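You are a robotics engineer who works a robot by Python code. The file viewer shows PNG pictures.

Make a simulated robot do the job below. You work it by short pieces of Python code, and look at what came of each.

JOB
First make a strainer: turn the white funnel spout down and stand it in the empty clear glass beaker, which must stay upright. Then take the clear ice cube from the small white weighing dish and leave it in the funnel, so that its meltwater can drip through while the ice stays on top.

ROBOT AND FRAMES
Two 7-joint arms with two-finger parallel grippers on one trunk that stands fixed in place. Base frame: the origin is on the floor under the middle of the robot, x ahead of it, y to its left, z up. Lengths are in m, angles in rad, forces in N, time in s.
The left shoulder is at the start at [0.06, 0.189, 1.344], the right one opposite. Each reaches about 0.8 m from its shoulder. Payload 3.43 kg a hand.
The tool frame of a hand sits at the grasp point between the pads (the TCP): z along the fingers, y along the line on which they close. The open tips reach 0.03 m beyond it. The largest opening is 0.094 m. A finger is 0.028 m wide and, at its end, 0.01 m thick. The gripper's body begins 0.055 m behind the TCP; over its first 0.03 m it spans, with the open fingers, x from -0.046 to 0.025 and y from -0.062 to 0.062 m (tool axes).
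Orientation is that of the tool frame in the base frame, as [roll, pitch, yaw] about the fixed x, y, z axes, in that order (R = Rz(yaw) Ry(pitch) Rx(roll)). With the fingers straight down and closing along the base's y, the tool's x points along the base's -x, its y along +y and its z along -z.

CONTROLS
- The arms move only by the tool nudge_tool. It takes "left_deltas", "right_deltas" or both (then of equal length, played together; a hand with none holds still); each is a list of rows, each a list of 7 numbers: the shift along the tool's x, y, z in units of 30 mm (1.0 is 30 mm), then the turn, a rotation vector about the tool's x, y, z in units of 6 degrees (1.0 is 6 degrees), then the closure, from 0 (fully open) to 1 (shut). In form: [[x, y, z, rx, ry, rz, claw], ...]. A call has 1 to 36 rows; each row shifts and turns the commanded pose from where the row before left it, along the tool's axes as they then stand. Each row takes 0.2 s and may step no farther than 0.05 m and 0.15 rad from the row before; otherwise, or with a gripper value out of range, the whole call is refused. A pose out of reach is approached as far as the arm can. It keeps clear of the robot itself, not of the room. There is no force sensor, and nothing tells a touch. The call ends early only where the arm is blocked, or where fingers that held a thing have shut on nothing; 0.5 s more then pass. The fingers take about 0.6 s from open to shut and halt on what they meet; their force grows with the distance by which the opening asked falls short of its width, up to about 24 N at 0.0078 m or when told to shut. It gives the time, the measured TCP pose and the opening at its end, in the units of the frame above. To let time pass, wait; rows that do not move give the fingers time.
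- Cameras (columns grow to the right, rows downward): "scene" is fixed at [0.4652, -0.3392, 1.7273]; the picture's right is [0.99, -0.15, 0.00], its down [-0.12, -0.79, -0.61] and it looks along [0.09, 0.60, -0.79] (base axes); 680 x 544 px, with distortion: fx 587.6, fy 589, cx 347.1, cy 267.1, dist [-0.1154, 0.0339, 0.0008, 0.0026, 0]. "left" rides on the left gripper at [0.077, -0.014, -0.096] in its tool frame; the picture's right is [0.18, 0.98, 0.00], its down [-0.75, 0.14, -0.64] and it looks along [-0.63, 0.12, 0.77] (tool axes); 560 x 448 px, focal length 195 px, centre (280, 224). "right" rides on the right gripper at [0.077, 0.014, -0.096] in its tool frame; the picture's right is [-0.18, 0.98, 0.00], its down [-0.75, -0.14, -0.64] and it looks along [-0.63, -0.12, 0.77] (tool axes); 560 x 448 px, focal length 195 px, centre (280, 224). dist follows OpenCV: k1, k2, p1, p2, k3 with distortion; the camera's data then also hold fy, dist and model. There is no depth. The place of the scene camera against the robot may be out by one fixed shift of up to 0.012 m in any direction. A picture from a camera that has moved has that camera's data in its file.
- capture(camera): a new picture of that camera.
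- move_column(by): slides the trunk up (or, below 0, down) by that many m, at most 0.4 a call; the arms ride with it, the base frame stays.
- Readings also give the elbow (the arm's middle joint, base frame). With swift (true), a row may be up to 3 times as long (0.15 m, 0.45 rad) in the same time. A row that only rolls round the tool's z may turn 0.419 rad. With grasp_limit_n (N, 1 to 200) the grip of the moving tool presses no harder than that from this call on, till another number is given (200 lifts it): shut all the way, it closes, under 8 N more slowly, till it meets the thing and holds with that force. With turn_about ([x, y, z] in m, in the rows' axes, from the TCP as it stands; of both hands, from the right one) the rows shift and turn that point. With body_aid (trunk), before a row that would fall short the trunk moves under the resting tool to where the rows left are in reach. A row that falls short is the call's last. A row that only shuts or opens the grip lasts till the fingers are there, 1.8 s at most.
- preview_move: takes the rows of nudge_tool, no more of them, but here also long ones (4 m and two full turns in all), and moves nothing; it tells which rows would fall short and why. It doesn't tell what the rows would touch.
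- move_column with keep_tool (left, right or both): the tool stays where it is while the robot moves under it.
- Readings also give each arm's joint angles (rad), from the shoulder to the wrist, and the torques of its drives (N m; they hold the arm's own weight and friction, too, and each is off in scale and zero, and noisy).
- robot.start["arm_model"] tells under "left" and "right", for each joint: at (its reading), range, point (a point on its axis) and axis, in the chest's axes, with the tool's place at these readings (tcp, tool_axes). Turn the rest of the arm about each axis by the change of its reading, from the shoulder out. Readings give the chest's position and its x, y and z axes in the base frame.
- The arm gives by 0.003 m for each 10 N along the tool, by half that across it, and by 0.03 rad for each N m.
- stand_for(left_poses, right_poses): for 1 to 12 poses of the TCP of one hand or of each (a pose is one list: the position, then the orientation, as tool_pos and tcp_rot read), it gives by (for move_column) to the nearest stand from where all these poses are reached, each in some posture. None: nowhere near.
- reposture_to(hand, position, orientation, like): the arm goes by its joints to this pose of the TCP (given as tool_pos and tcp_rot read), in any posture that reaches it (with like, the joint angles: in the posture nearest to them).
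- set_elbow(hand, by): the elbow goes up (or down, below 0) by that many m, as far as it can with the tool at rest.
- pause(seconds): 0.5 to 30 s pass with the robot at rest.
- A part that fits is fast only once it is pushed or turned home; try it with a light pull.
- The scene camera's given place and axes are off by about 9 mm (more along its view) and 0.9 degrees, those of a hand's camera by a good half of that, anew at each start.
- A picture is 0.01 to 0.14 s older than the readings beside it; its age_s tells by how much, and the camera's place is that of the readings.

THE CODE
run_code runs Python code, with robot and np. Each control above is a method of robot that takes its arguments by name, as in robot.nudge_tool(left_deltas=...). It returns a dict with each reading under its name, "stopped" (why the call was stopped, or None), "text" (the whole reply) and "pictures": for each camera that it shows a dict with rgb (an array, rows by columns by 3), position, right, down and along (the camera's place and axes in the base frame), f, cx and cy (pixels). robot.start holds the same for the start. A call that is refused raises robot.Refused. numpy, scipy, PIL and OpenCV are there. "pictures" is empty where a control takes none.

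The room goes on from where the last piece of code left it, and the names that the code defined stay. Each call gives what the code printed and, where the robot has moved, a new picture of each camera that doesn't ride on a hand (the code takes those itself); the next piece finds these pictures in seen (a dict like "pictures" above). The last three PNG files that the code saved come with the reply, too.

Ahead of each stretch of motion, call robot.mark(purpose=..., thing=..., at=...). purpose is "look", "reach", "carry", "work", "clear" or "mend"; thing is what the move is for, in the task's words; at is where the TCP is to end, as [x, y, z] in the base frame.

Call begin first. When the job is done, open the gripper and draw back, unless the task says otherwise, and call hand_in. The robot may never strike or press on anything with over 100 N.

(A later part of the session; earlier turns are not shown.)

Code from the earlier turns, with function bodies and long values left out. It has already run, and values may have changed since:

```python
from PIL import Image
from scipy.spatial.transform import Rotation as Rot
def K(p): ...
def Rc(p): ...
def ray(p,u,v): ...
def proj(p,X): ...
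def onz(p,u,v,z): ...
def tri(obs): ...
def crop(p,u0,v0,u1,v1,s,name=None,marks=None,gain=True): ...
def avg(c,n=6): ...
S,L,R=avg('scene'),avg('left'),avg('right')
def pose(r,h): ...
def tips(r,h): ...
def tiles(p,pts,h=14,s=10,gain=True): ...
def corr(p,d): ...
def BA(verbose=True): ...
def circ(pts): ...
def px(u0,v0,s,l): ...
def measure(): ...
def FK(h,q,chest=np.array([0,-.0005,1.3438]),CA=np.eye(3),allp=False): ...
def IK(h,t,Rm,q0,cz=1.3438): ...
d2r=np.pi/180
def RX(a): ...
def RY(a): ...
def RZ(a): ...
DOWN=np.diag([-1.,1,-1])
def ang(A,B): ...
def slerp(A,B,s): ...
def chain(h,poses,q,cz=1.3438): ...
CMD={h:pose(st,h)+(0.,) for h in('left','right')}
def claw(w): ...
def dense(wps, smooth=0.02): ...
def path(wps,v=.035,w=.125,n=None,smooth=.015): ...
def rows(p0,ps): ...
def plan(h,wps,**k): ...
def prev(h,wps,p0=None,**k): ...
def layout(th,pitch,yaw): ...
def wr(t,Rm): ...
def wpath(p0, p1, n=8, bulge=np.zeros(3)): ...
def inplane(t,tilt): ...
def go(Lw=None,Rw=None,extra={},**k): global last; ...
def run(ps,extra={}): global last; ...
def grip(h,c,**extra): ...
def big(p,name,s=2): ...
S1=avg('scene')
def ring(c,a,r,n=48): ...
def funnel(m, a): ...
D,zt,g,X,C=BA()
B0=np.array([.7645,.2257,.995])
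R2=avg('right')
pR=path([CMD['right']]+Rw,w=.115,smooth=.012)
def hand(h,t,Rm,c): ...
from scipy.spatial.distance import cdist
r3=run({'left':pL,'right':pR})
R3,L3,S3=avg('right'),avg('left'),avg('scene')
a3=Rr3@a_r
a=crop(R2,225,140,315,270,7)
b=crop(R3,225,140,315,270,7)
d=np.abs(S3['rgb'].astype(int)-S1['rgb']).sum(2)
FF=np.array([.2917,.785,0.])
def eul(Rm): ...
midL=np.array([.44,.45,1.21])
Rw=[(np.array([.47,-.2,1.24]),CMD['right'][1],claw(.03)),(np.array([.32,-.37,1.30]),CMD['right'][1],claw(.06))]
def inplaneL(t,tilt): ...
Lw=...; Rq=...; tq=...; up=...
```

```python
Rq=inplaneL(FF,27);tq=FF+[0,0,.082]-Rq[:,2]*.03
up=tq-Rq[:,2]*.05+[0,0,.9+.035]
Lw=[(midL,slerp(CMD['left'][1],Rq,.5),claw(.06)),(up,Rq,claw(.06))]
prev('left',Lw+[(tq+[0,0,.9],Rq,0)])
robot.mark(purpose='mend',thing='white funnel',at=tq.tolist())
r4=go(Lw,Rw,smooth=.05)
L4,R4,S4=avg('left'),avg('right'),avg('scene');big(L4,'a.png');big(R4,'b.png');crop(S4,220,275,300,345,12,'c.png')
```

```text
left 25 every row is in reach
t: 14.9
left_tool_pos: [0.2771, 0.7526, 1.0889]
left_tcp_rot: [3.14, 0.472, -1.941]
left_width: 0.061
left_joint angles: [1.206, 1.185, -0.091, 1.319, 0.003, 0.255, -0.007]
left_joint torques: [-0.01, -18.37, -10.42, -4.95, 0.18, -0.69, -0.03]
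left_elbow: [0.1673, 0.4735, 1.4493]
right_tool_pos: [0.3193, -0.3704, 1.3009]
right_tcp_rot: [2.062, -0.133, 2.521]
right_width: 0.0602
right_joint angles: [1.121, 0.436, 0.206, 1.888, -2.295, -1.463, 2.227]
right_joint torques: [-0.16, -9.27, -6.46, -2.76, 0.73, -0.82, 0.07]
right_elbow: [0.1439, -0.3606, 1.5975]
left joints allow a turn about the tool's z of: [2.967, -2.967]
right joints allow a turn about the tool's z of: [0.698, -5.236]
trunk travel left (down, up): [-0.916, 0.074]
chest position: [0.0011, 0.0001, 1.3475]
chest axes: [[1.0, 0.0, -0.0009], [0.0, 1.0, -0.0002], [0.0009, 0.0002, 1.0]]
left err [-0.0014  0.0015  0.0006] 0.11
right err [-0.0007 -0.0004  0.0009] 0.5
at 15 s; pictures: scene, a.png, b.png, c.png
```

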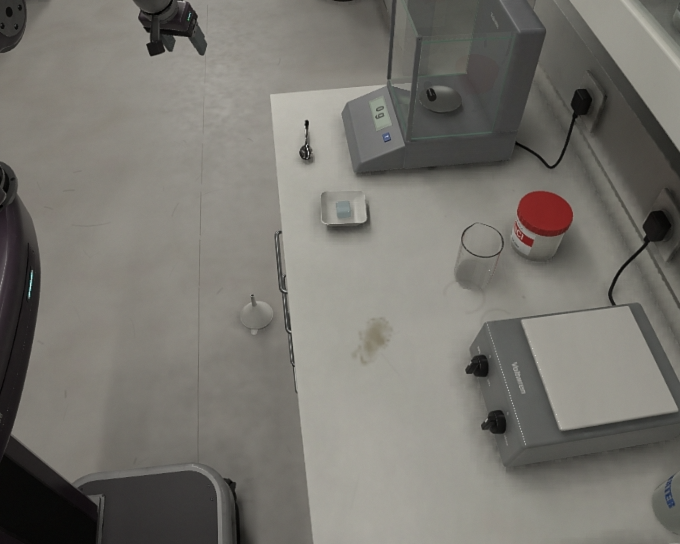

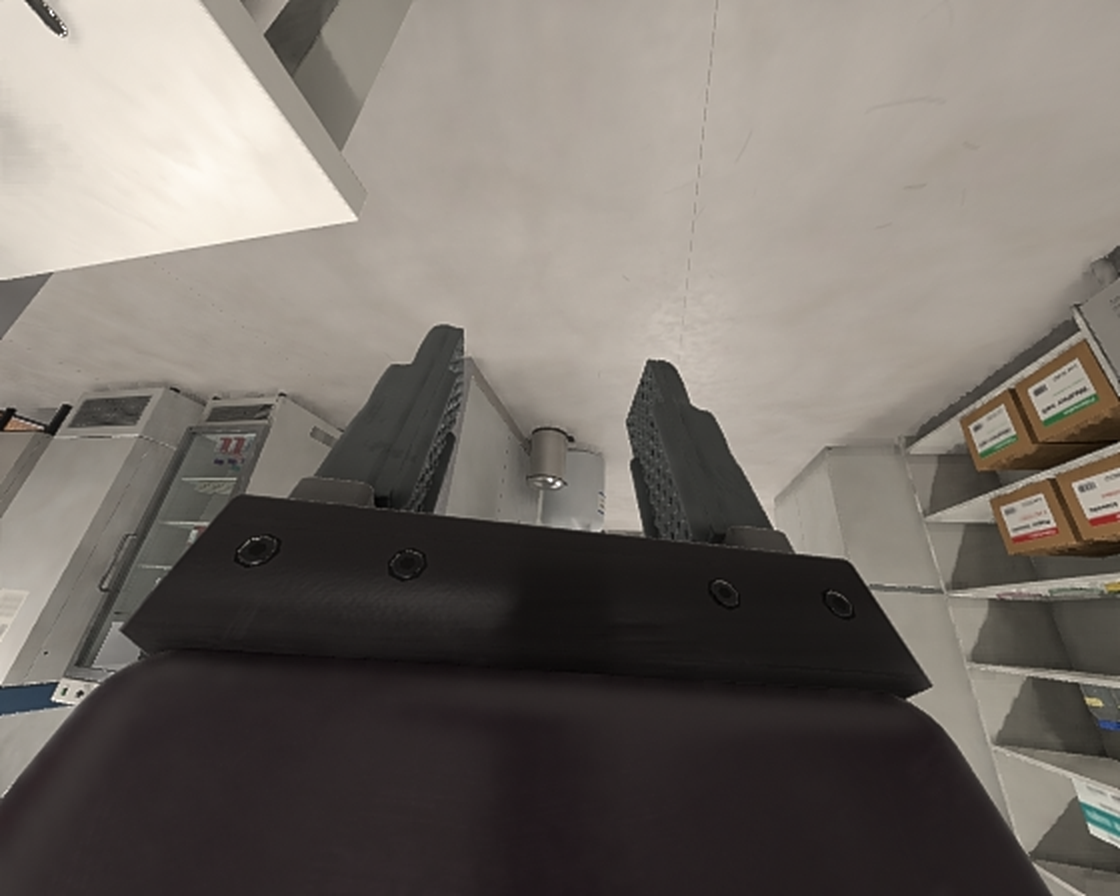

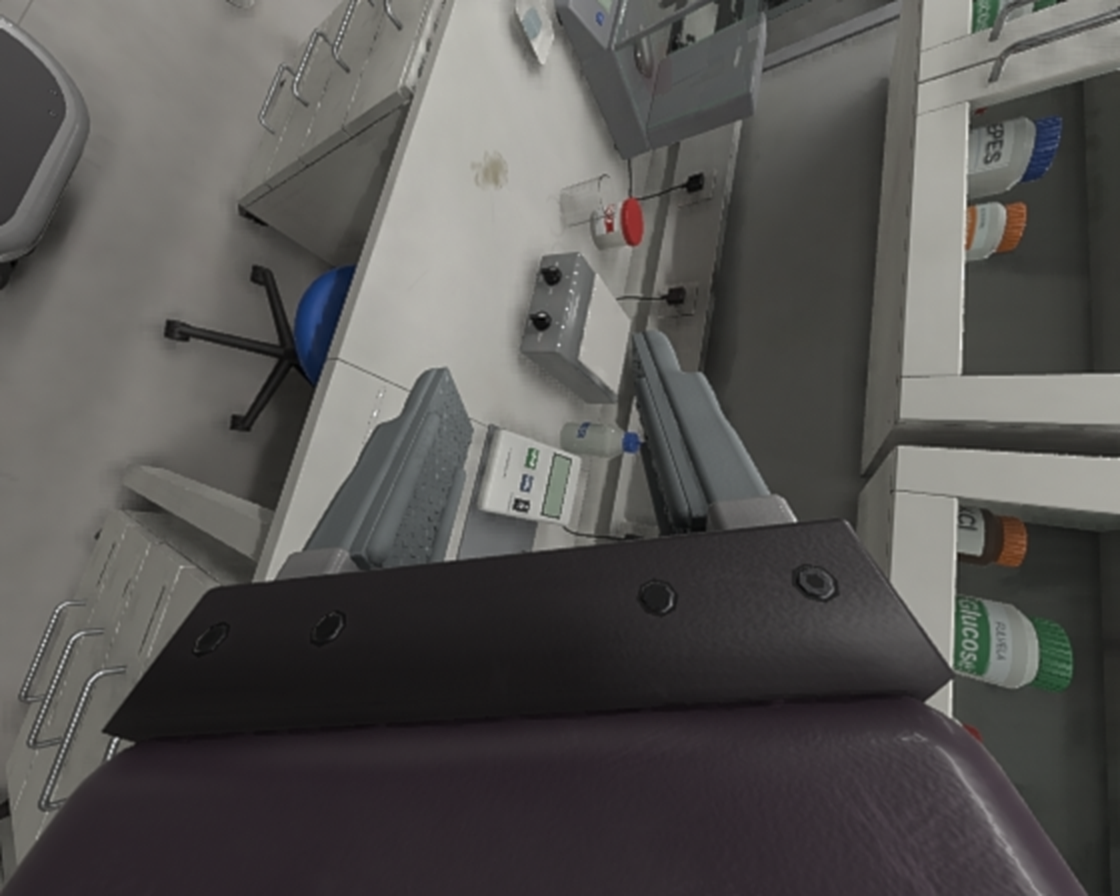

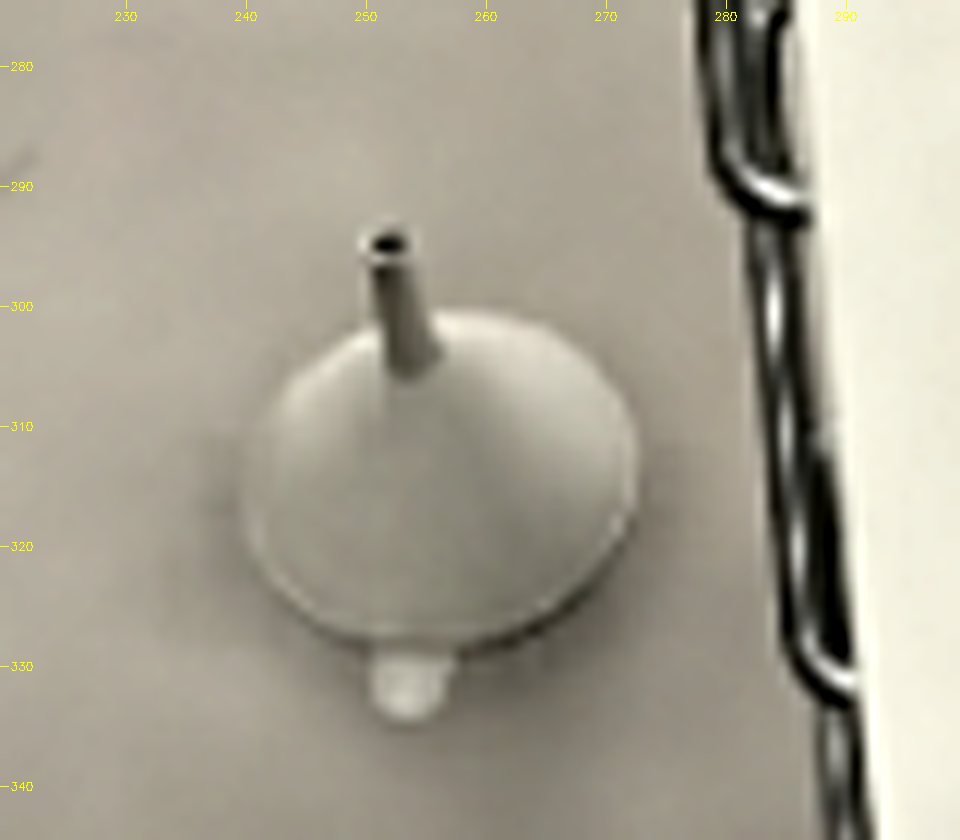

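```python
def column(by,**k):
    global last
    last=robot.move_column(by=by,**k);print(last['stopped'],last['left_tool_pos'],last['right_tool_pos'],last['left_width'],last['trunk travel left (down, up)'],last['chest position'])
    for h in('left','right'): CMD[h]=pose(last,h)+(CMD[h][2],)
    return last
robot.mark(purpose='mend',thing='white funnel',at=tq.tolist())
r=column(-.4)
if not r['stopped']: r=column(-.4)
r5=r
L5,R5=avg('left'),avg('right');crop(L5,0,0,560,448,2,'a.png',proj(corr(L5,D['left']),funnel(FF,[0,0,1])),gain=False);big(R5,'b.png')
```

```text
None [0.2752, 0.7519, 0.6887] [0.3188, -0.3695, 0.9015] 0.061 [-0.516, 0.474] [-0.0004, 0.0006, 0.9462]
None [0.2756, 0.7515, 0.289] [0.3175, -0.3695, 0.5016] 0.061 [-0.119, 0.871] [0.0005, 0.0007, 0.5449]
at 27 s; pictures: scene, a.png, b.png
```

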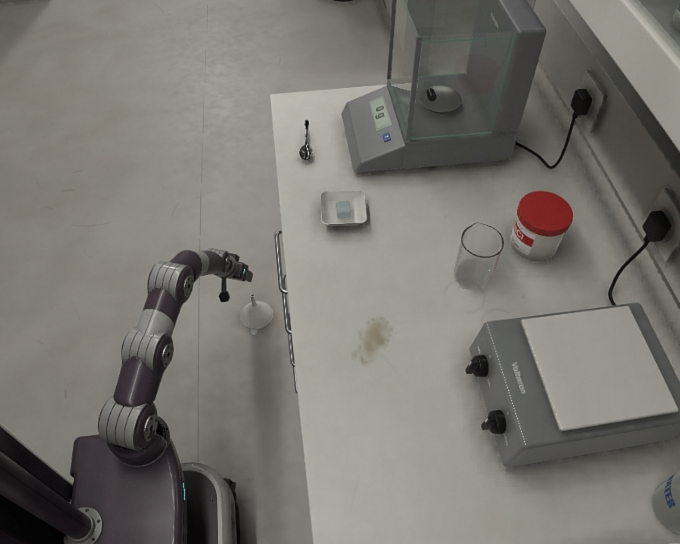

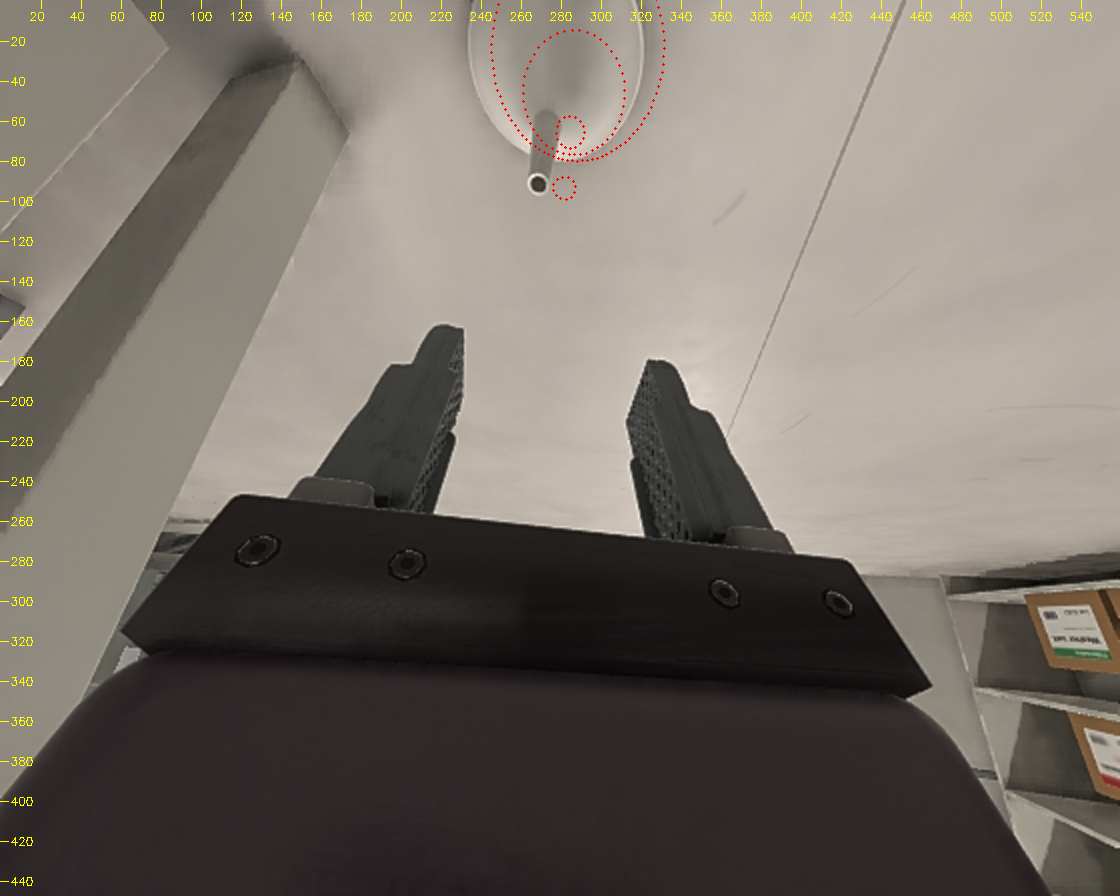

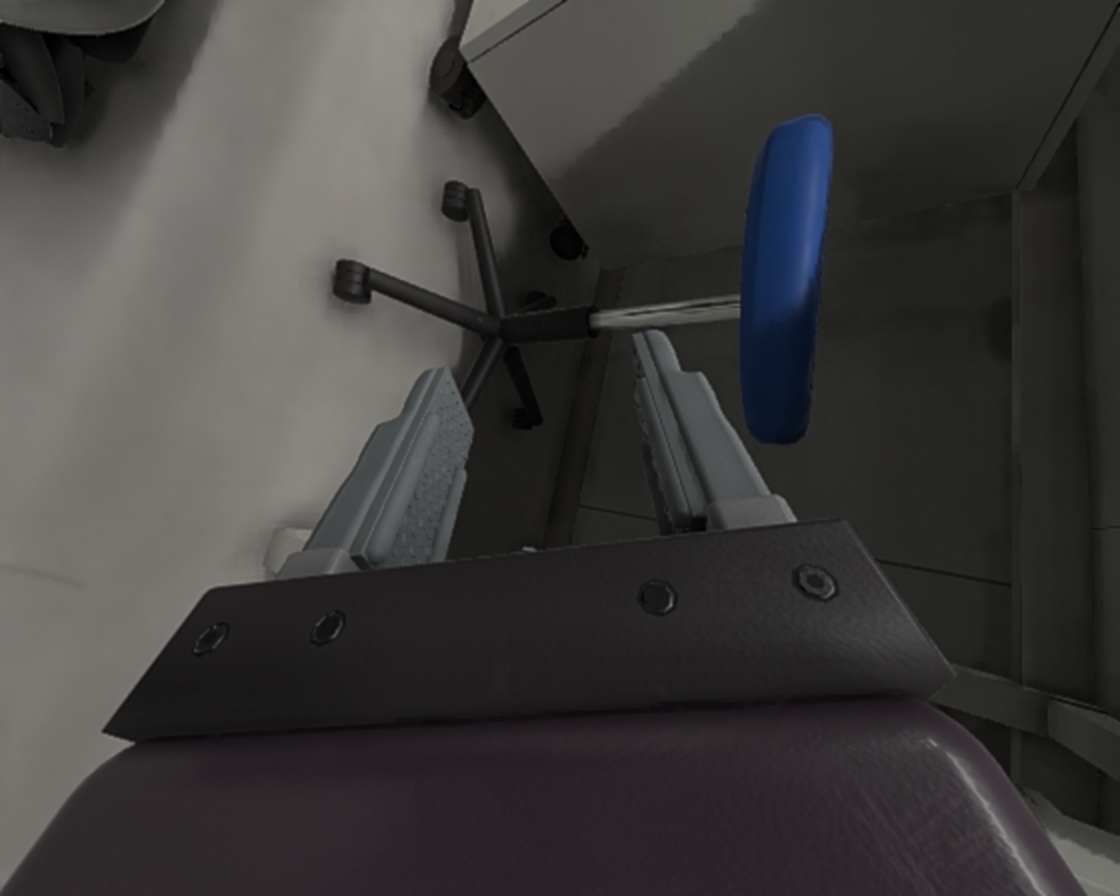

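```python
r6=column(-.1)
L6=avg('left');c5,c6=corr(L5,D['left']),corr(L6,D['left'])
FF=onz(c5,268.7,91.7,.1225);FF[2]=0;print(FF)
crop(L6,180,0,380,200,5,'a.png',proj(c6,funnel(FF,[0,0,1])));crop(L5,225,0,335,110,8,'b.png',proj(c5,funnel(FF,[0,0,1])))
```

```text
None [0.2766, 0.7517, 0.1881] [0.3186, -0.3692, 0.4027] 0.061 [-0.019, 0.971] [0.0002, 0.0007, 0.4449]
[0.30572028 0.78113112 0.        ]
at 28 s; pictures: scene, a.png, b.png
```

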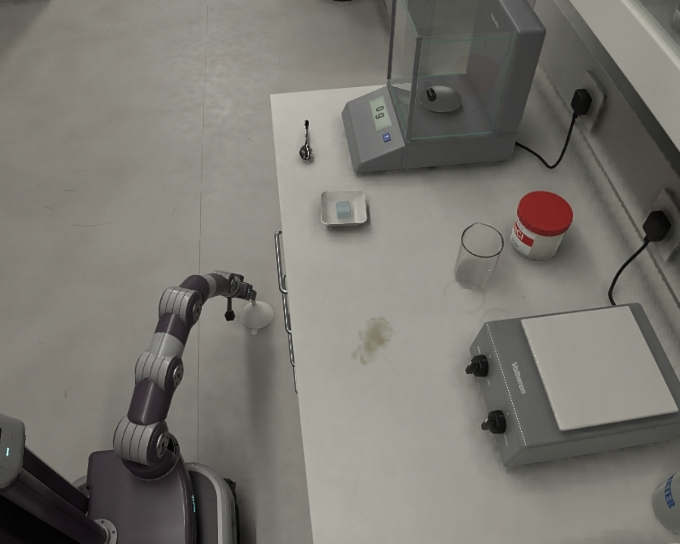

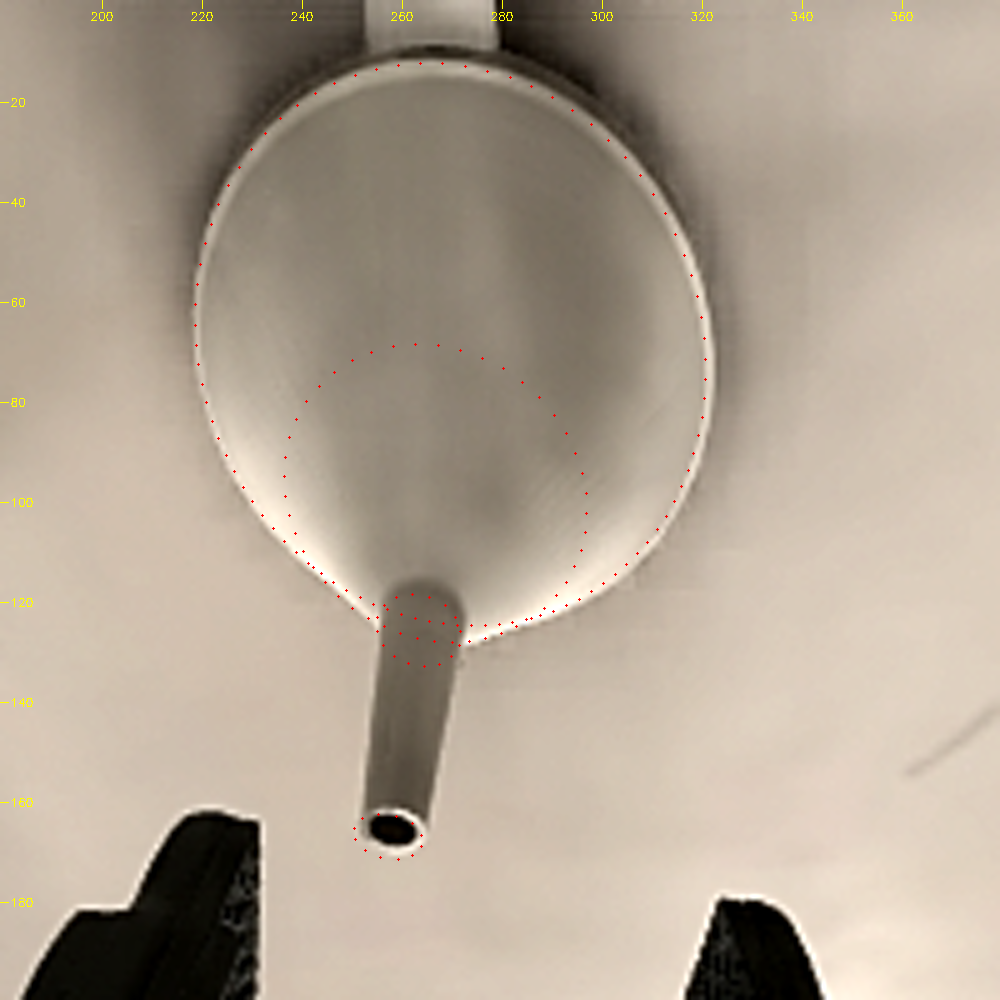

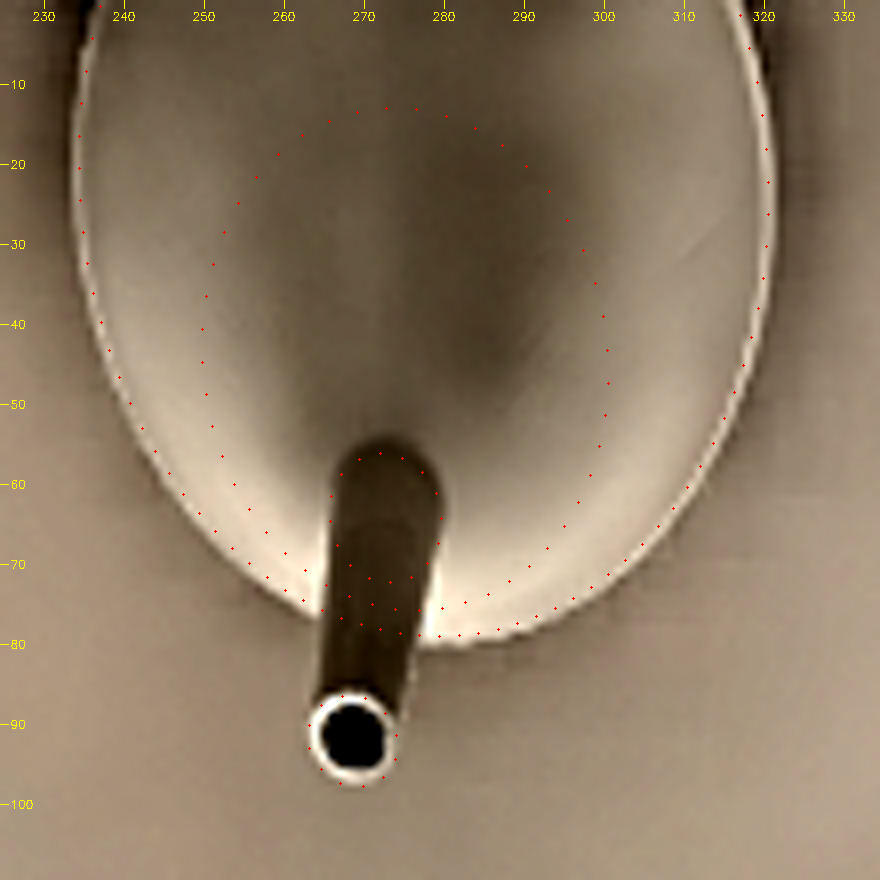

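```python
FF=np.array([.3053,.7805,0])
Rq=inplaneL(FF,23);tq=FF+[0,0,.084]-Rq[:,2]*.03-Rq[:,0]*.005
above=tq+[0,0,.04]-Rq[:,2]*.005
p=path([CMD['left'],(above,Rq,claw(.045)),(tq,Rq,claw(.032))],v=.018,smooth=.01)
pv=robot.preview_move(left_deltas=rows(CMD['left'],p))['text'];print(pv)
if pv.startswith('every'):
    robot.mark(purpose='mend',thing='white funnel',at=tq.tolist())
    r7=run({'left':p})
    L7=avg('left');crop(L7,170,70,380,270,5,'a.png',proj(corr(L7,D['left']),funnel(FF,[0,0,1])))
```

```text
every row is in reach
t: 31.1
left_tool_pos: [0.3026, 0.7746, 0.1145]
left_tcp_rot: [-3.139, 0.397, -1.96]
left_width: 0.031
left_joint angles: [1.178, 1.538, -0.145, 0.852, 0.003, 0.501, 0.0]
left_joint torques: [-0.1, -18.77, -11.21, -5.24, 0.16, -0.48, -0.01]
left_elbow: [0.1833, 0.485, 0.4469]
right_tool_pos: [0.3186, -0.3692, 0.4022]
right_tcp_rot: [2.062, -0.135, 2.522]
right_width: 0.0602
right_joint angles: [1.119, 0.464, 0.141, 1.925, -2.293, -1.463, 2.229]
right_joint torques: [0.08, -9.29, -6.47, -2.51, 0.74, -0.74, 0.04]
right_elbow: [0.1431, -0.3606, 0.6981]
left joints allow a turn about the tool's z of: [2.967, -2.967]
trunk travel left (down, up): [-0.019, 0.971]
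chest position: [0.0002, 0.0007, 0.4449]
chest axes: [[1.0, 0.0, -0.0007], [0.0, 1.0, -0.0007], [0.0007, 0.0007, 1.0]]
left err [0.     0.0007 0.0009] 0.32
at 31 s; pictures: scene, a.png
```

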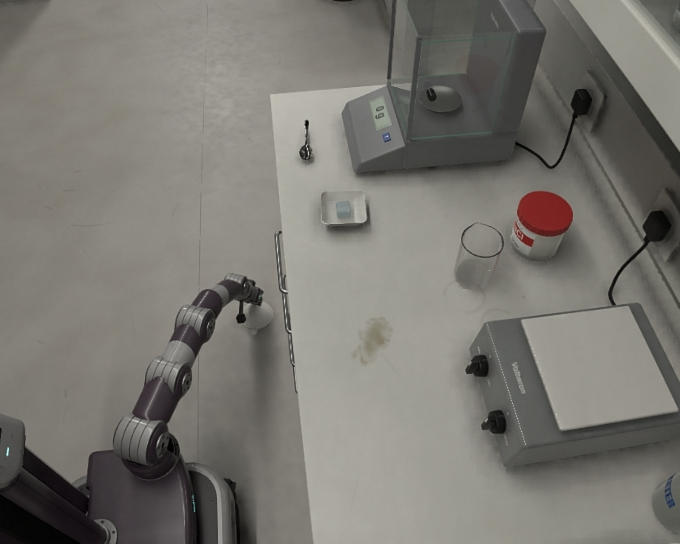

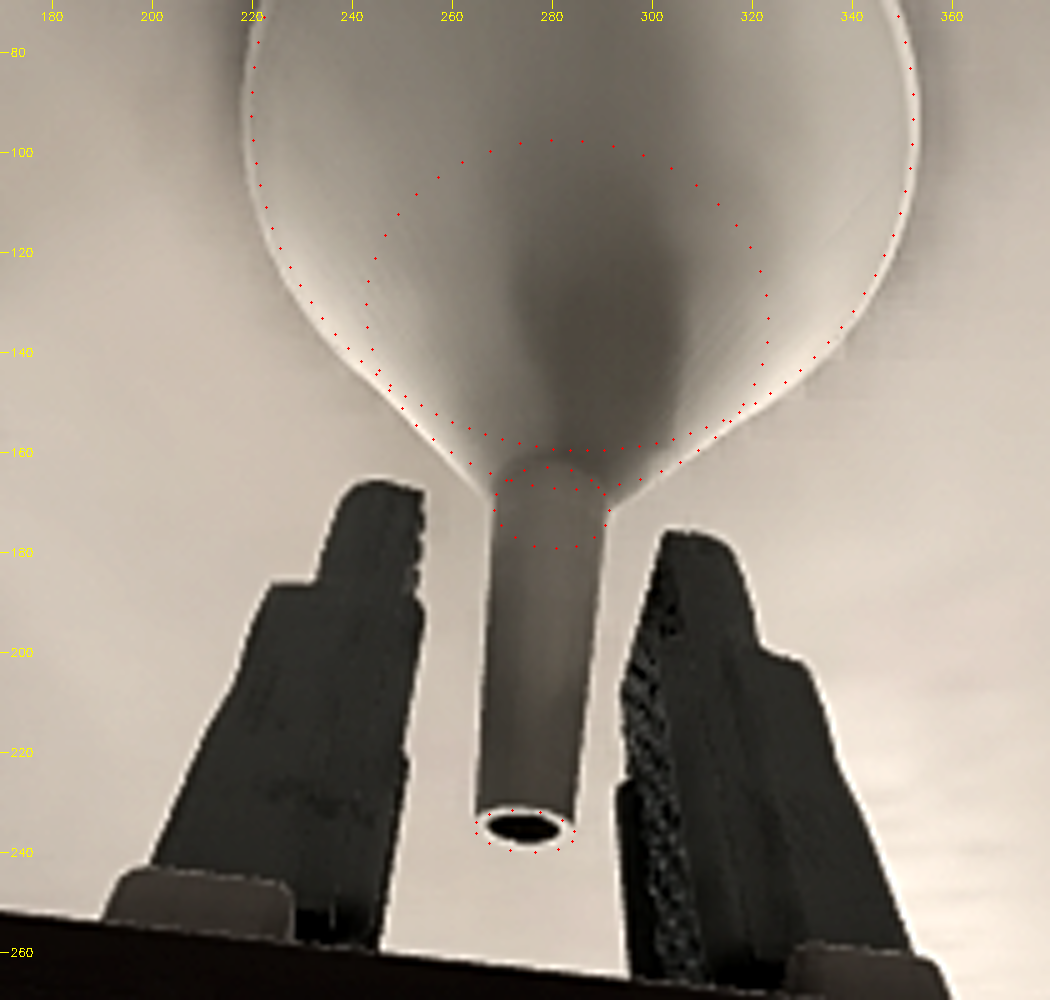

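```python
r8=grip('left',1.,grasp_limit_n=10);L8=avg('left')
robot.mark(purpose='mend',thing='white funnel',at=(tq+[0,0,.02]).tolist())
r9=go([(tq+[0,0,.02],Rq,1.)],n=3);L9=avg('left')
r10=robot.pause(seconds=2);L10=avg('left')
print(r8['left_width'],r9['left_width'],r10['left_width'])
Image.fromarray(np.hstack([crop(p,240,140,320,260,6) for p in(L8,L9,L10)])).save('a.png')
Image.fromarray(np.hstack([crop(p,200,0,370,260,3) for p in(L8,L9,L10)])).save('b.png')
Image.fromarray(np.clip(128+6*(L10['rgb'].astype(int)-L9['rgb']),0,255).astype(np.uint8)).save('c.png')
```

```text
t: 32.1
left_tool_pos: [0.3015, 0.7733, 0.1151]
left_tcp_rot: [-3.141, 0.398, -1.96]
left_width: 0.0188
left_joint angles: [1.176, 1.527, -0.14, 0.864, -0.003, 0.489, 0.007]
left_joint torques: [-0.14, -18.55, -11.16, -5.52, 0.09, -0.54, -0.02]
left_elbow: [0.1873, 0.4855, 0.449]
right_tool_pos: [0.3183, -0.3691, 0.4019]
right_tcp_rot: [2.062, -0.135, 2.522]
right_width: 0.0602
right_joint angles: [1.119, 0.464, 0.141, 1.925, -2.293, -1.463, 2.229]
right_joint torques: [0.0, -9.31, -6.52, -2.49, 0.76, -0.73, 0.05]
right_elbow: [0.1431, -0.3606, 0.6981]
left joints allow a turn about the tool's z of: [2.967, -2.967]
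trunk travel left (down, up): [-0.019, 0.971]
chest position: [0.0002, 0.0007, 0.4449]
chest axes: [[1.0, 0.0, -0.0007], [0.0, 1.0, -0.0007], [0.0007, 0.0007, 1.0]]
left err [-0.0011 -0.0006  0.0015] 0.28
t: 33.1
left_tool_pos: [0.3023, 0.7737, 0.1347]
left_tcp_rot: [3.14, 0.398, -1.96]
left_width: 0.0184
left_joint angles: [1.176, 1.466, -0.136, 0.915, -0.005, 0.496, 0.009]
left_joint torques: [-0.08, -18.45, -11.3, -5.85, 0.12, -0.51, -0.01]
left_elbow: [0.1813, 0.4856, 0.4667]
right_tool_pos: [0.3183, -0.3691, 0.4019]
right_tcp_rot: [2.062, -0.134, 2.521]
right_width: 0.0602
right_joint angles: [1.119, 0.464, 0.141, 1.925, -2.293, -1.463, 2.229]
right_joint torques: [0.09, -9.26, -6.5, -2.54, 0.76, -0.74, 0.05]
right_elbow: [0.1431, -0.3606, 0.6981]
left joints allow a turn about the tool's z of: [2.967, -2.967]
trunk travel left (down, up): [-0.019, 0.971]
chest position: [0.0002, 0.0007, 0.4449]
chest axes: [[1.0, 0.0, -0.0007], [0.0, 1.0, -0.0007], [0.0007, 0.0007, 1.0]]
left err [-0.0003 -0.0002  0.0011] 0.32
0.0188 0.0184 0.0184
at 35 s; pictures: scene, a.png, b.png, c.png
```

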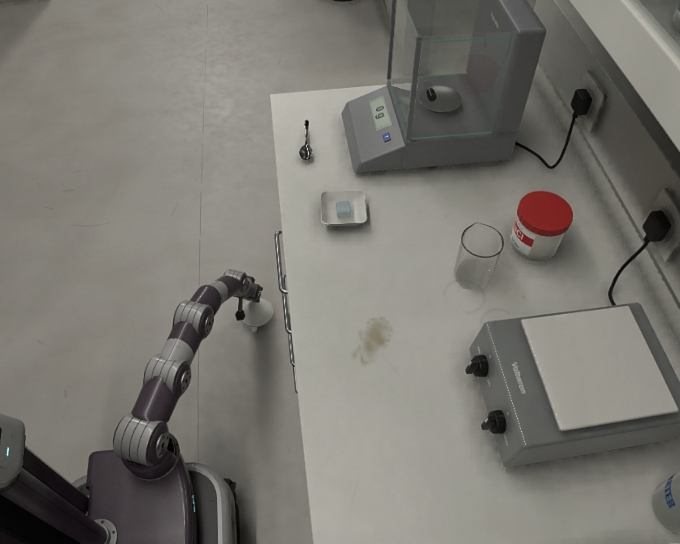

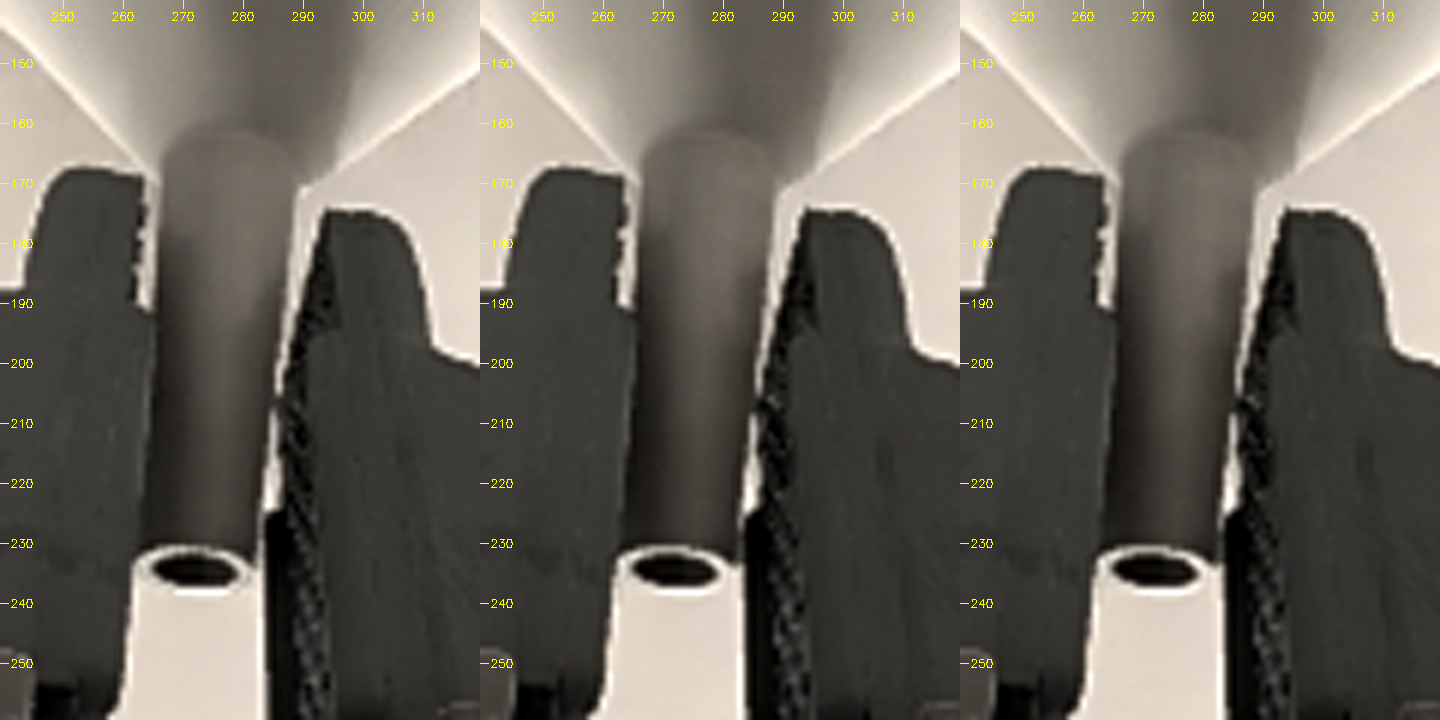

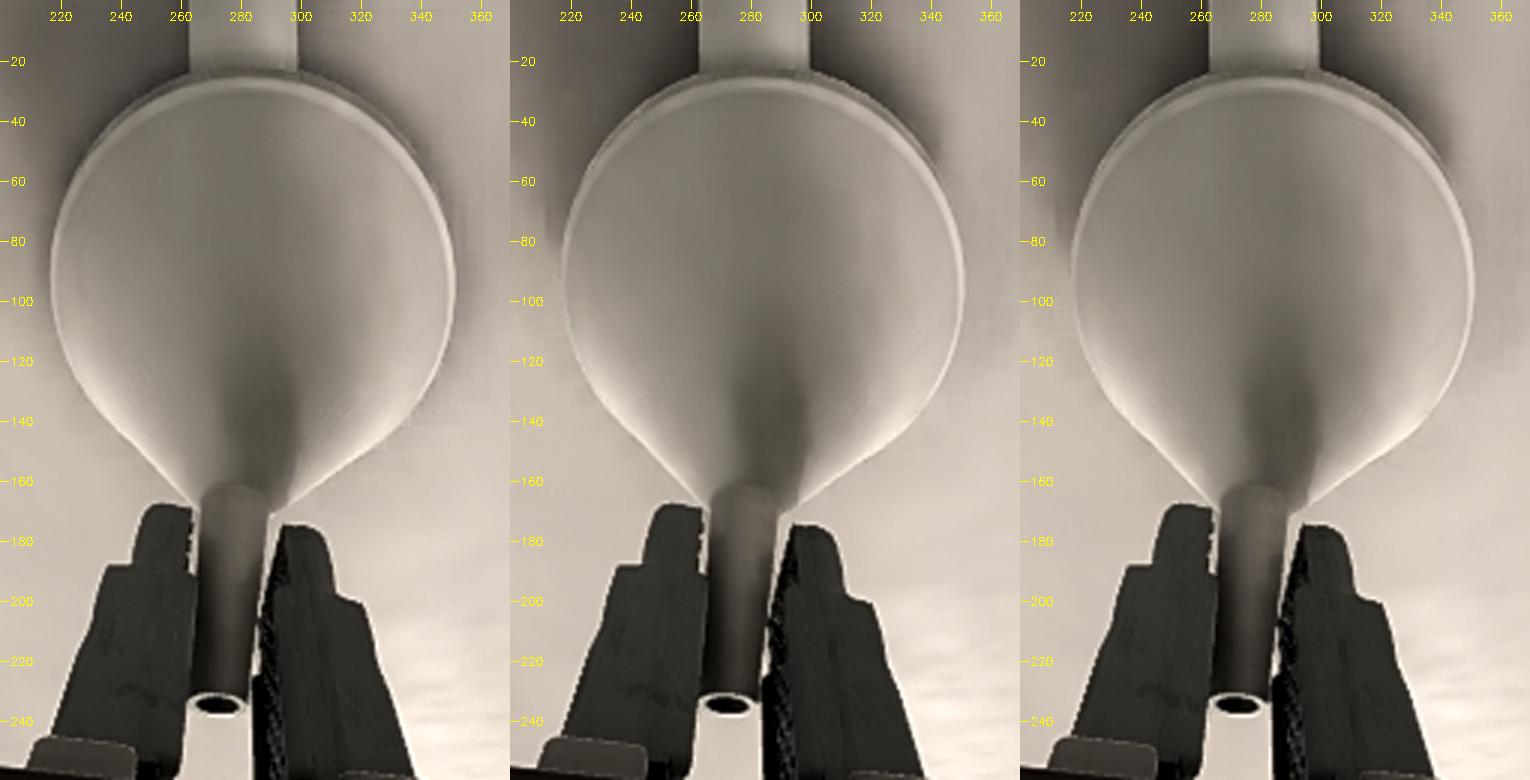

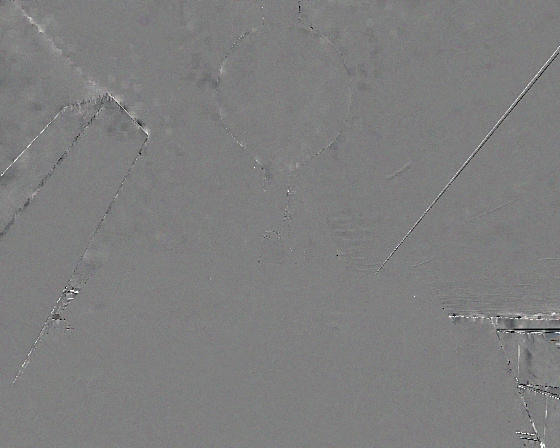

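```python
print([repr(p[2]) for p in pR])
t10,Rl10=pose(r10,'left');c10=corr(L10,D['left'])
m10=FF+(t10-pose(r8,'left')[0])
print('tab root',[ (onz(c10,u,v,m10[2]+.002)-m10).round(4) for u,v in[(263,23),(299,22),(263,0),(299,0)]])
print('tab end',onz(C['S'],253.5,334.5,.001)-np.array([.2909,.7851,0]))
crop(L10,200,0,370,260,4,'a.png',proj(c10,funnel(m10,[0,0,1])));crop(L10,250,0,320,45,14,'b.png')
a=crop(S,350,392,382,424,16);b=crop(R,315,148,347,180,16);Image.fromarray(np.hstack([a,b])).save('c.png')
```

```text
['0.9999999999999999', '0.9999999999999999', '0.9999999999999999', '0.9999999999999999', '0.9999999999999999', '0.9999999999999999', '0.9999999999999999', '0.9999999999999999', '0.9999999999999999', '0.9999999999999999', '0.9999999999999999', '0.9999999999999999', '0.9999999999999999', '0.9999999999999999', '0.9999999999999999', '0.9999999999999999', '0.9999999999999999', '0.9999999999999999', '0.9999999999999999', '0.9999999999999999']
tab root [array([ 0.0014, -0.0593,  0.002 ]), array([-0.0213, -0.0551,  0.002 ]), array([-0.0016, -0.069 ,  0.002 ]), array([-0.0226, -0.0645,  0.002 ])]
tab end [-0.01282903 -0.08027011  0.001     ]
at 35 s; pictures: a.png, b.png, c.png
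```

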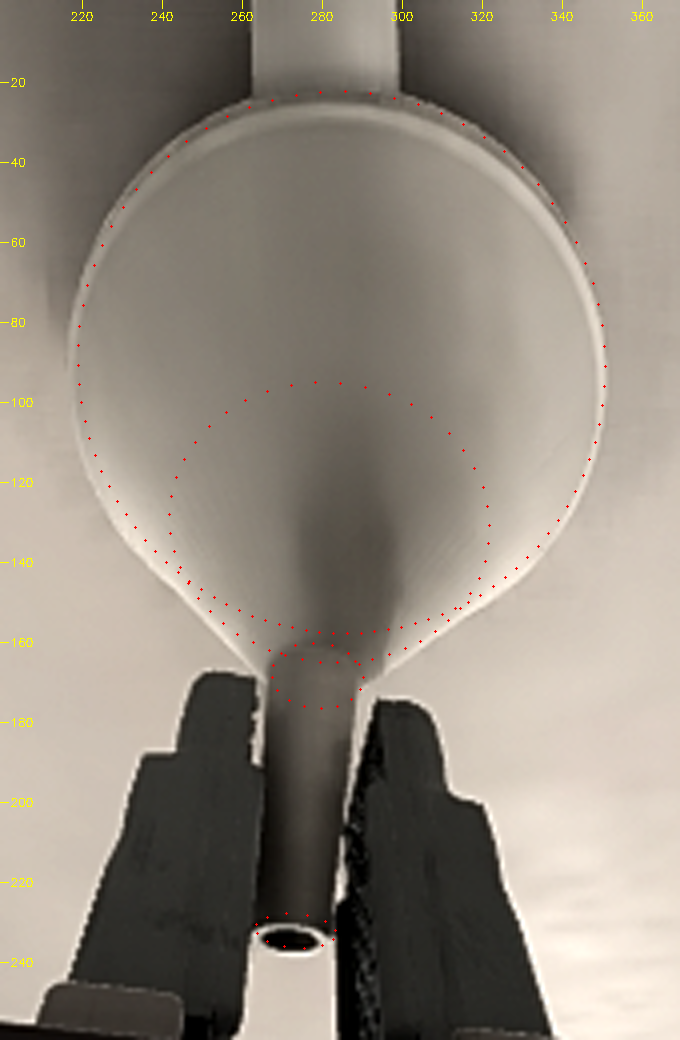

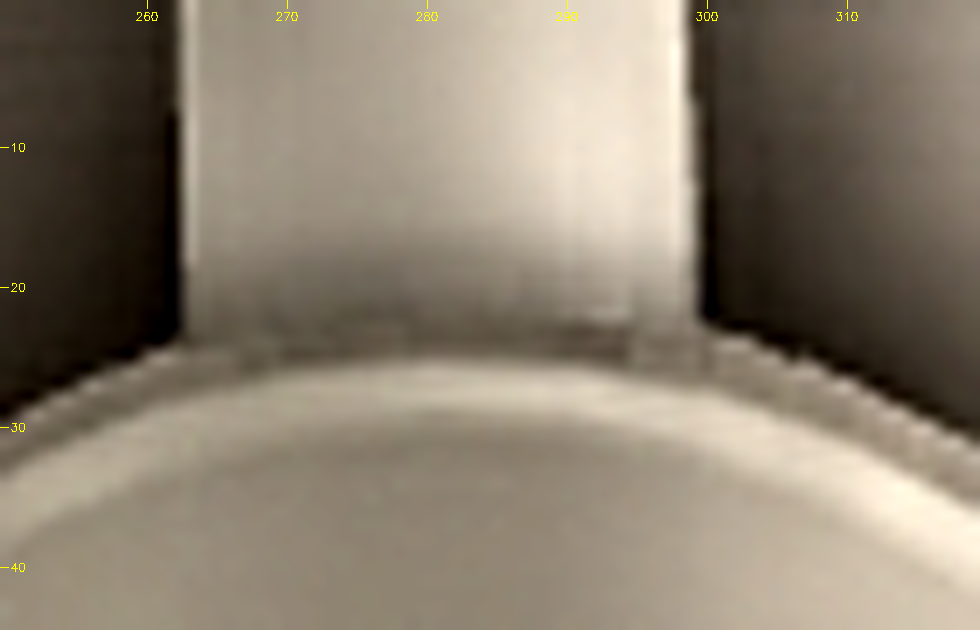

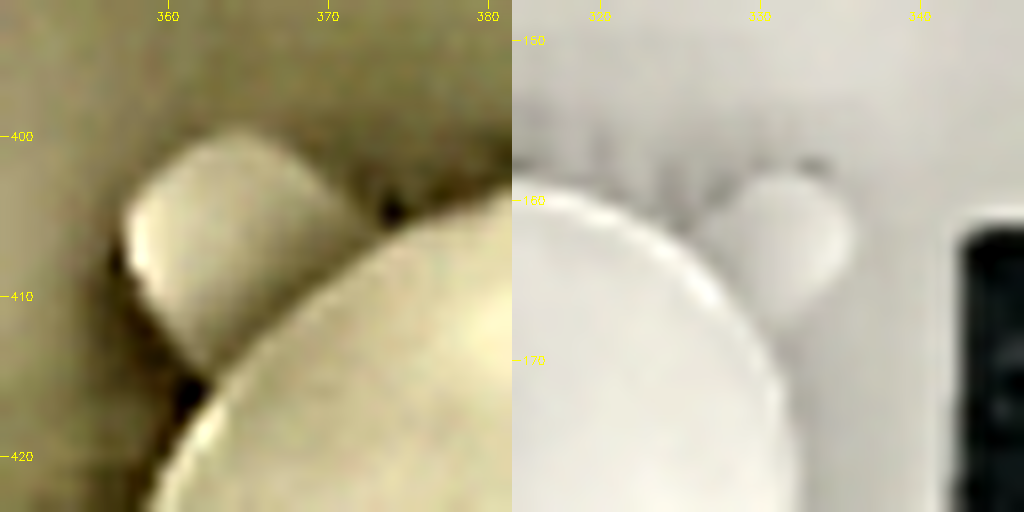

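```python
_rows=rows
def rows(p0,ps):
    o=_rows(p0,ps)
    for r in o: r[6]=round(r[6],4)
    return o
m_l=Rl10.T@(m10-t10);a_l=Rl10.T@[0,0,1.];tab_l=Rl10.T@[np.cos(-100.3*d2r),np.sin(-100.3*d2r),0]
robot.mark(purpose='mend',thing='white funnel',at=(t10+[0,0,.78]).tolist())
r=column(.39)
if not r['stopped'] and r['left_width']>.017: r=column(.39)
r11=r;print(r['text'])
L11=avg('left');Image.fromarray(np.hstack([crop(p,200,0,370,260,3) for p in(L10,L11)])).save('a.png')
```

```text
None [0.3022, 0.7745, 0.5237] [0.318, -0.3693, 0.7922] 0.0184 [-0.409, 0.581] [0.0004, 0.001, 0.8342]
None [0.3023, 0.7746, 0.9143] [0.3191, -0.3694, 1.1809] 0.0184 [-0.799, 0.191] [0.0007, 0.0019, 1.2274]
t: 45.7
left_tool_pos: [0.3023, 0.7746, 0.9143]
left_tcp_rot: [3.14, 0.397, -1.96]
left_width: 0.0184
left_joint angles: [1.178, 1.511, -0.215, 0.951, -0.005, 0.494, 0.007]
left_joint torques: [-0.13, -19.53, -11.24, -5.38, 0.17, -0.64, -0.05]
left_elbow: [0.1824, 0.484, 1.2469]
right_tool_pos: [0.3191, -0.3694, 1.1809]
right_tcp_rot: [2.062, -0.132, 2.522]
right_width: 0.0602
right_joint angles: [1.121, 0.461, 0.161, 1.913, -2.295, -1.463, 2.225]
right_joint torques: [0.09, -9.54, -6.72, -2.34, 0.75, -0.82, 0.07]
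right_elbow: [0.1417, -0.3599, 1.4792]
trunk travel left (down, up): [-0.799, 0.191]
chest position: [0.0007, 0.0019, 1.2274]
chest axes: [[1.0, 0.0, -0.0007], [0.0, 1.0, -0.001], [0.0007, 0.001, 1.0]]
at 46 s; pictures: scene, a.png
```

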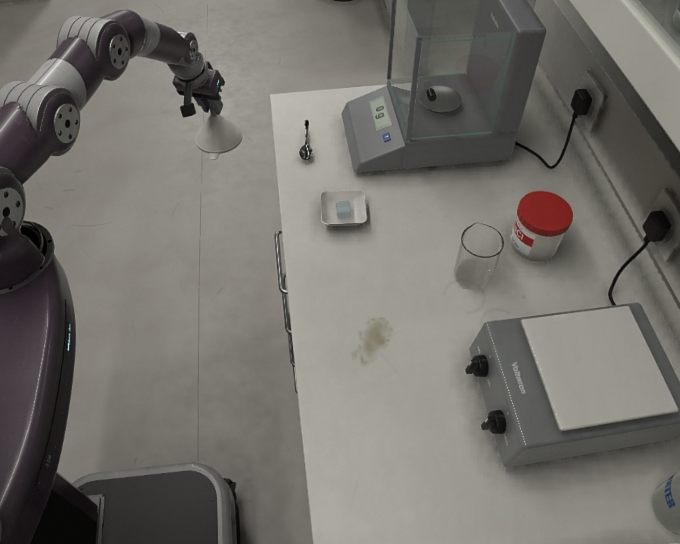

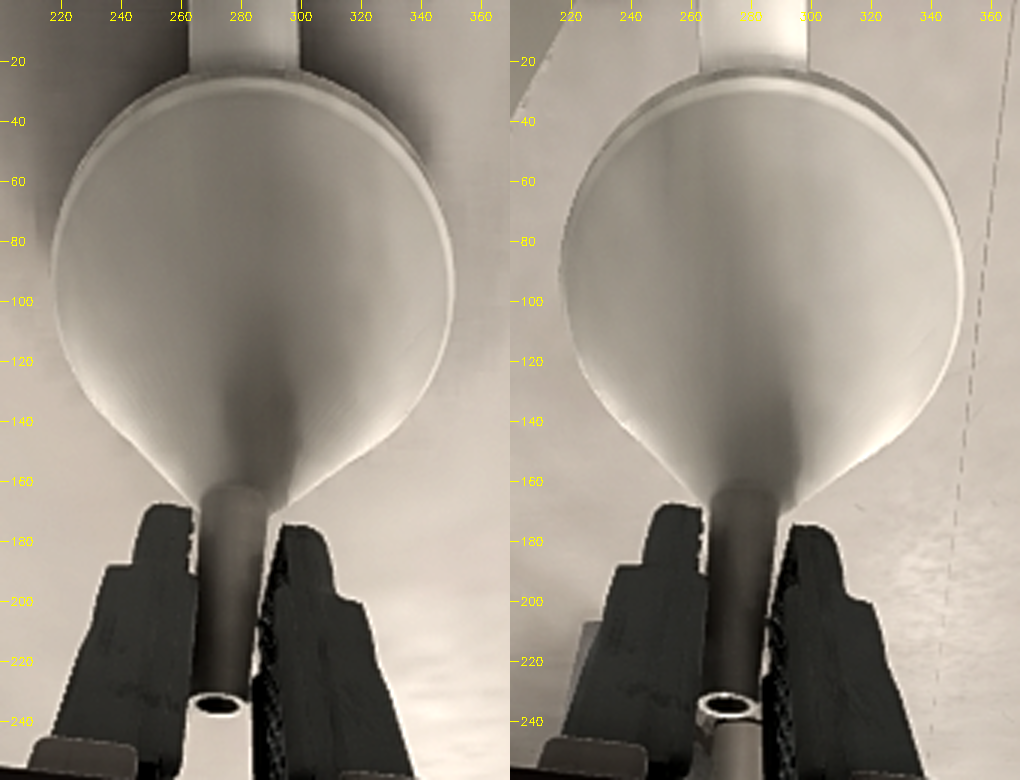

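```python
def horiz(yaw): return RZ(yaw)@np.array([[0,0,1.],[1,0,0],[0,1,0]])
YAW=30;MH=np.array([.605,.10,.995])
RlH=RZ(YAW-79.7)@Rl10
def Lp(m,Rm): return (np.array(m)-Rm@m_l,Rm,1.)
Lw=[Lp([.31,.68,.985],slerp(Rl10,RlH,.1)),Lp([.50,.27,1.0],slerp(Rl10,RlH,.8)),Lp(MH,RlH)]
Rr=horiz(YAW);e=Rr[:,2];tr=MH-e*.091+[0,0,.001];prer=tr-e*.045
Rw=[(np.array([.42,-.12,1.07]),slerp(CMD['right'][1],Rr,.65),claw(.04)),(prer,Rr,claw(.03))]
cz=1.2274
chain('left',[w[:2] for w in Lw],np.array(r11['left_joint angles']),cz)
Rend=horiz(20)@RZ(-180);MB=np.array([B0[0],B0[1],1.036]);tend=MB-Rend[:,2]*.091
flip=[(tr,Rr,1.),(tr+[0,0,.08],Rr@RZ(-40),1.),(tr+[.02,.02,.14],horiz(27)@RZ(-120),1.),(tr+[.08,.07,.16],horiz(22)@RZ(-180),1.),(tend+[0,0,.115],Rend,1.),(tend,Rend,1.)]
chain('right',[w[:2] for w in Rw+flip],np.array(r11['right_joint angles']),cz)
pL=path([CMD['left']]+Lw,v=.034,smooth=.035);n=len(pL);pR=path([CMD['right']]+Rw,n=n,smooth=.04);print(n)
for a,b in zip(pR,pL):
    f=funnel(b[0]+b[1]@m_l,b[1]@a_l);hl=hand('left',*b);hr=hand('right',*a)
    print((b[0]+b[1]@m_l).round(3),f[:,0].max().round(3),cdist(f,hr).min().round(3),cdist(hr,hl).min().round(3),hr[:,2].min().round(3))
print(robot.preview_move(left_deltas=rows(CMD['left'],pL),right_deltas=rows(CMD['right'],pR))['text'])
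prev('right',Rw+flip,n=36,smooth=0)
```

```text
left [0.306 0.673 1.1  ] 5 [ 1.11  0.83 -0.19  1.67  0.    0.45 -0.01] 0.0 0.12
left [0.492 0.267 1.115] 35 [ 0.11  0.5  -0.09  2.08 -0.48  0.31  0.81] 0.0 0.14
left [0.597 0.098 1.11 ] 10 [-0.24  0.83 -0.18  1.59 -0.38  0.59  0.84] 0.0 0.07
right [ 0.42 -0.12  1.07] 25 [ 0.28  0.57  0.69  2.14 -0.94 -1.55  1.38] 0.0 0.16
right [0.487 0.032 0.996] 14 [-0.45  0.99  0.65  1.67 -0.08 -1.75  1.56] 0.0 0.09
right [0.526 0.055 0.996] 0 [-0.46  1.04  0.57  1.56 -0.07 -1.6   1.57] 0.0 0.01
right [0.526 0.055 1.076] 40 [-0.46  0.78  0.56  1.76 -0.07 -1.53  0.88] 0.0 0.07
right [0.546 0.075 1.136] 80 [-0.51  0.65  0.47  1.8   0.04 -1.35 -0.53] 0.0 0.14
right [0.606 0.125 1.156] 60 [-0.59  0.79  0.31  1.56  0.23 -1.1  -1.68] 0.0 0.12
right [0.679 0.195 1.151] 2 [-0.64  1.15  0.1   1.07  0.41 -0.79 -1.87] 0.0 0.06
right [0.679 0.195 1.036] 0 [-0.64  1.48  0.07  0.83  0.39 -0.85 -1.83] 0.0 0.04
27
[0.306 0.775 0.811] 0.364 1.109 0.953 1.127
[0.307 0.762 0.835] 0.364 1.075 0.923 1.122
[0.307 0.746 0.865] 0.365 1.033 0.887 1.115
[0.308 0.73  0.894] 0.366 0.992 0.852 1.109
[0.309 0.713 0.924] 0.366 0.952 0.819 1.103
[0.311 0.695 0.952] 0.368 0.911 0.785 1.096
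[0.317 0.671 0.975] 0.374 0.866 0.747 1.09
[0.329 0.641 0.985] 0.386 0.817 0.705 1.083
[0.343 0.61  0.987] 0.4 0.769 0.662 1.077
[0.357 0.579 0.989] 0.415 0.722 0.617 1.07
[0.372 0.548 0.99 ] 0.429 0.674 0.572 1.061
[0.386 0.517 0.991] 0.443 0.626 0.527 1.053
[0.4   0.486 0.992] 0.458 0.578 0.482 1.044
[0.415 0.455 0.993] 0.472 0.53 0.439 1.036
[0.429 0.424 0.994] 0.487 0.482 0.396 1.028
[0.443 0.393 0.996] 0.501 0.434 0.354 1.019
[0.458 0.362 0.997] 0.515 0.387 0.314 1.011
[0.472 0.331 0.998] 0.53 0.34 0.276 1.002
[0.487 0.3   0.999] 0.544 0.293 0.24 0.993
[0.502 0.269 0.999] 0.56 0.248 0.204 0.985
[0.519 0.24  0.999] 0.577 0.204 0.173 0.976
[0.537 0.211 0.998] 0.594 0.162 0.15 0.967
[0.555 0.182 0.997] 0.612 0.123 0.129 0.958
[0.572 0.153 0.997] 0.63 0.089 0.104 0.95
[0.589 0.126 0.996] 0.646 0.064 0.094 0.942
[0.6   0.109 0.995] 0.657 0.054 0.095 0.937
[0.605 0.1   0.995] 0.662 0.05 0.094 0.934
every row is in reach
right 36 every row is in reach
at 46 s; pictures: scene
```

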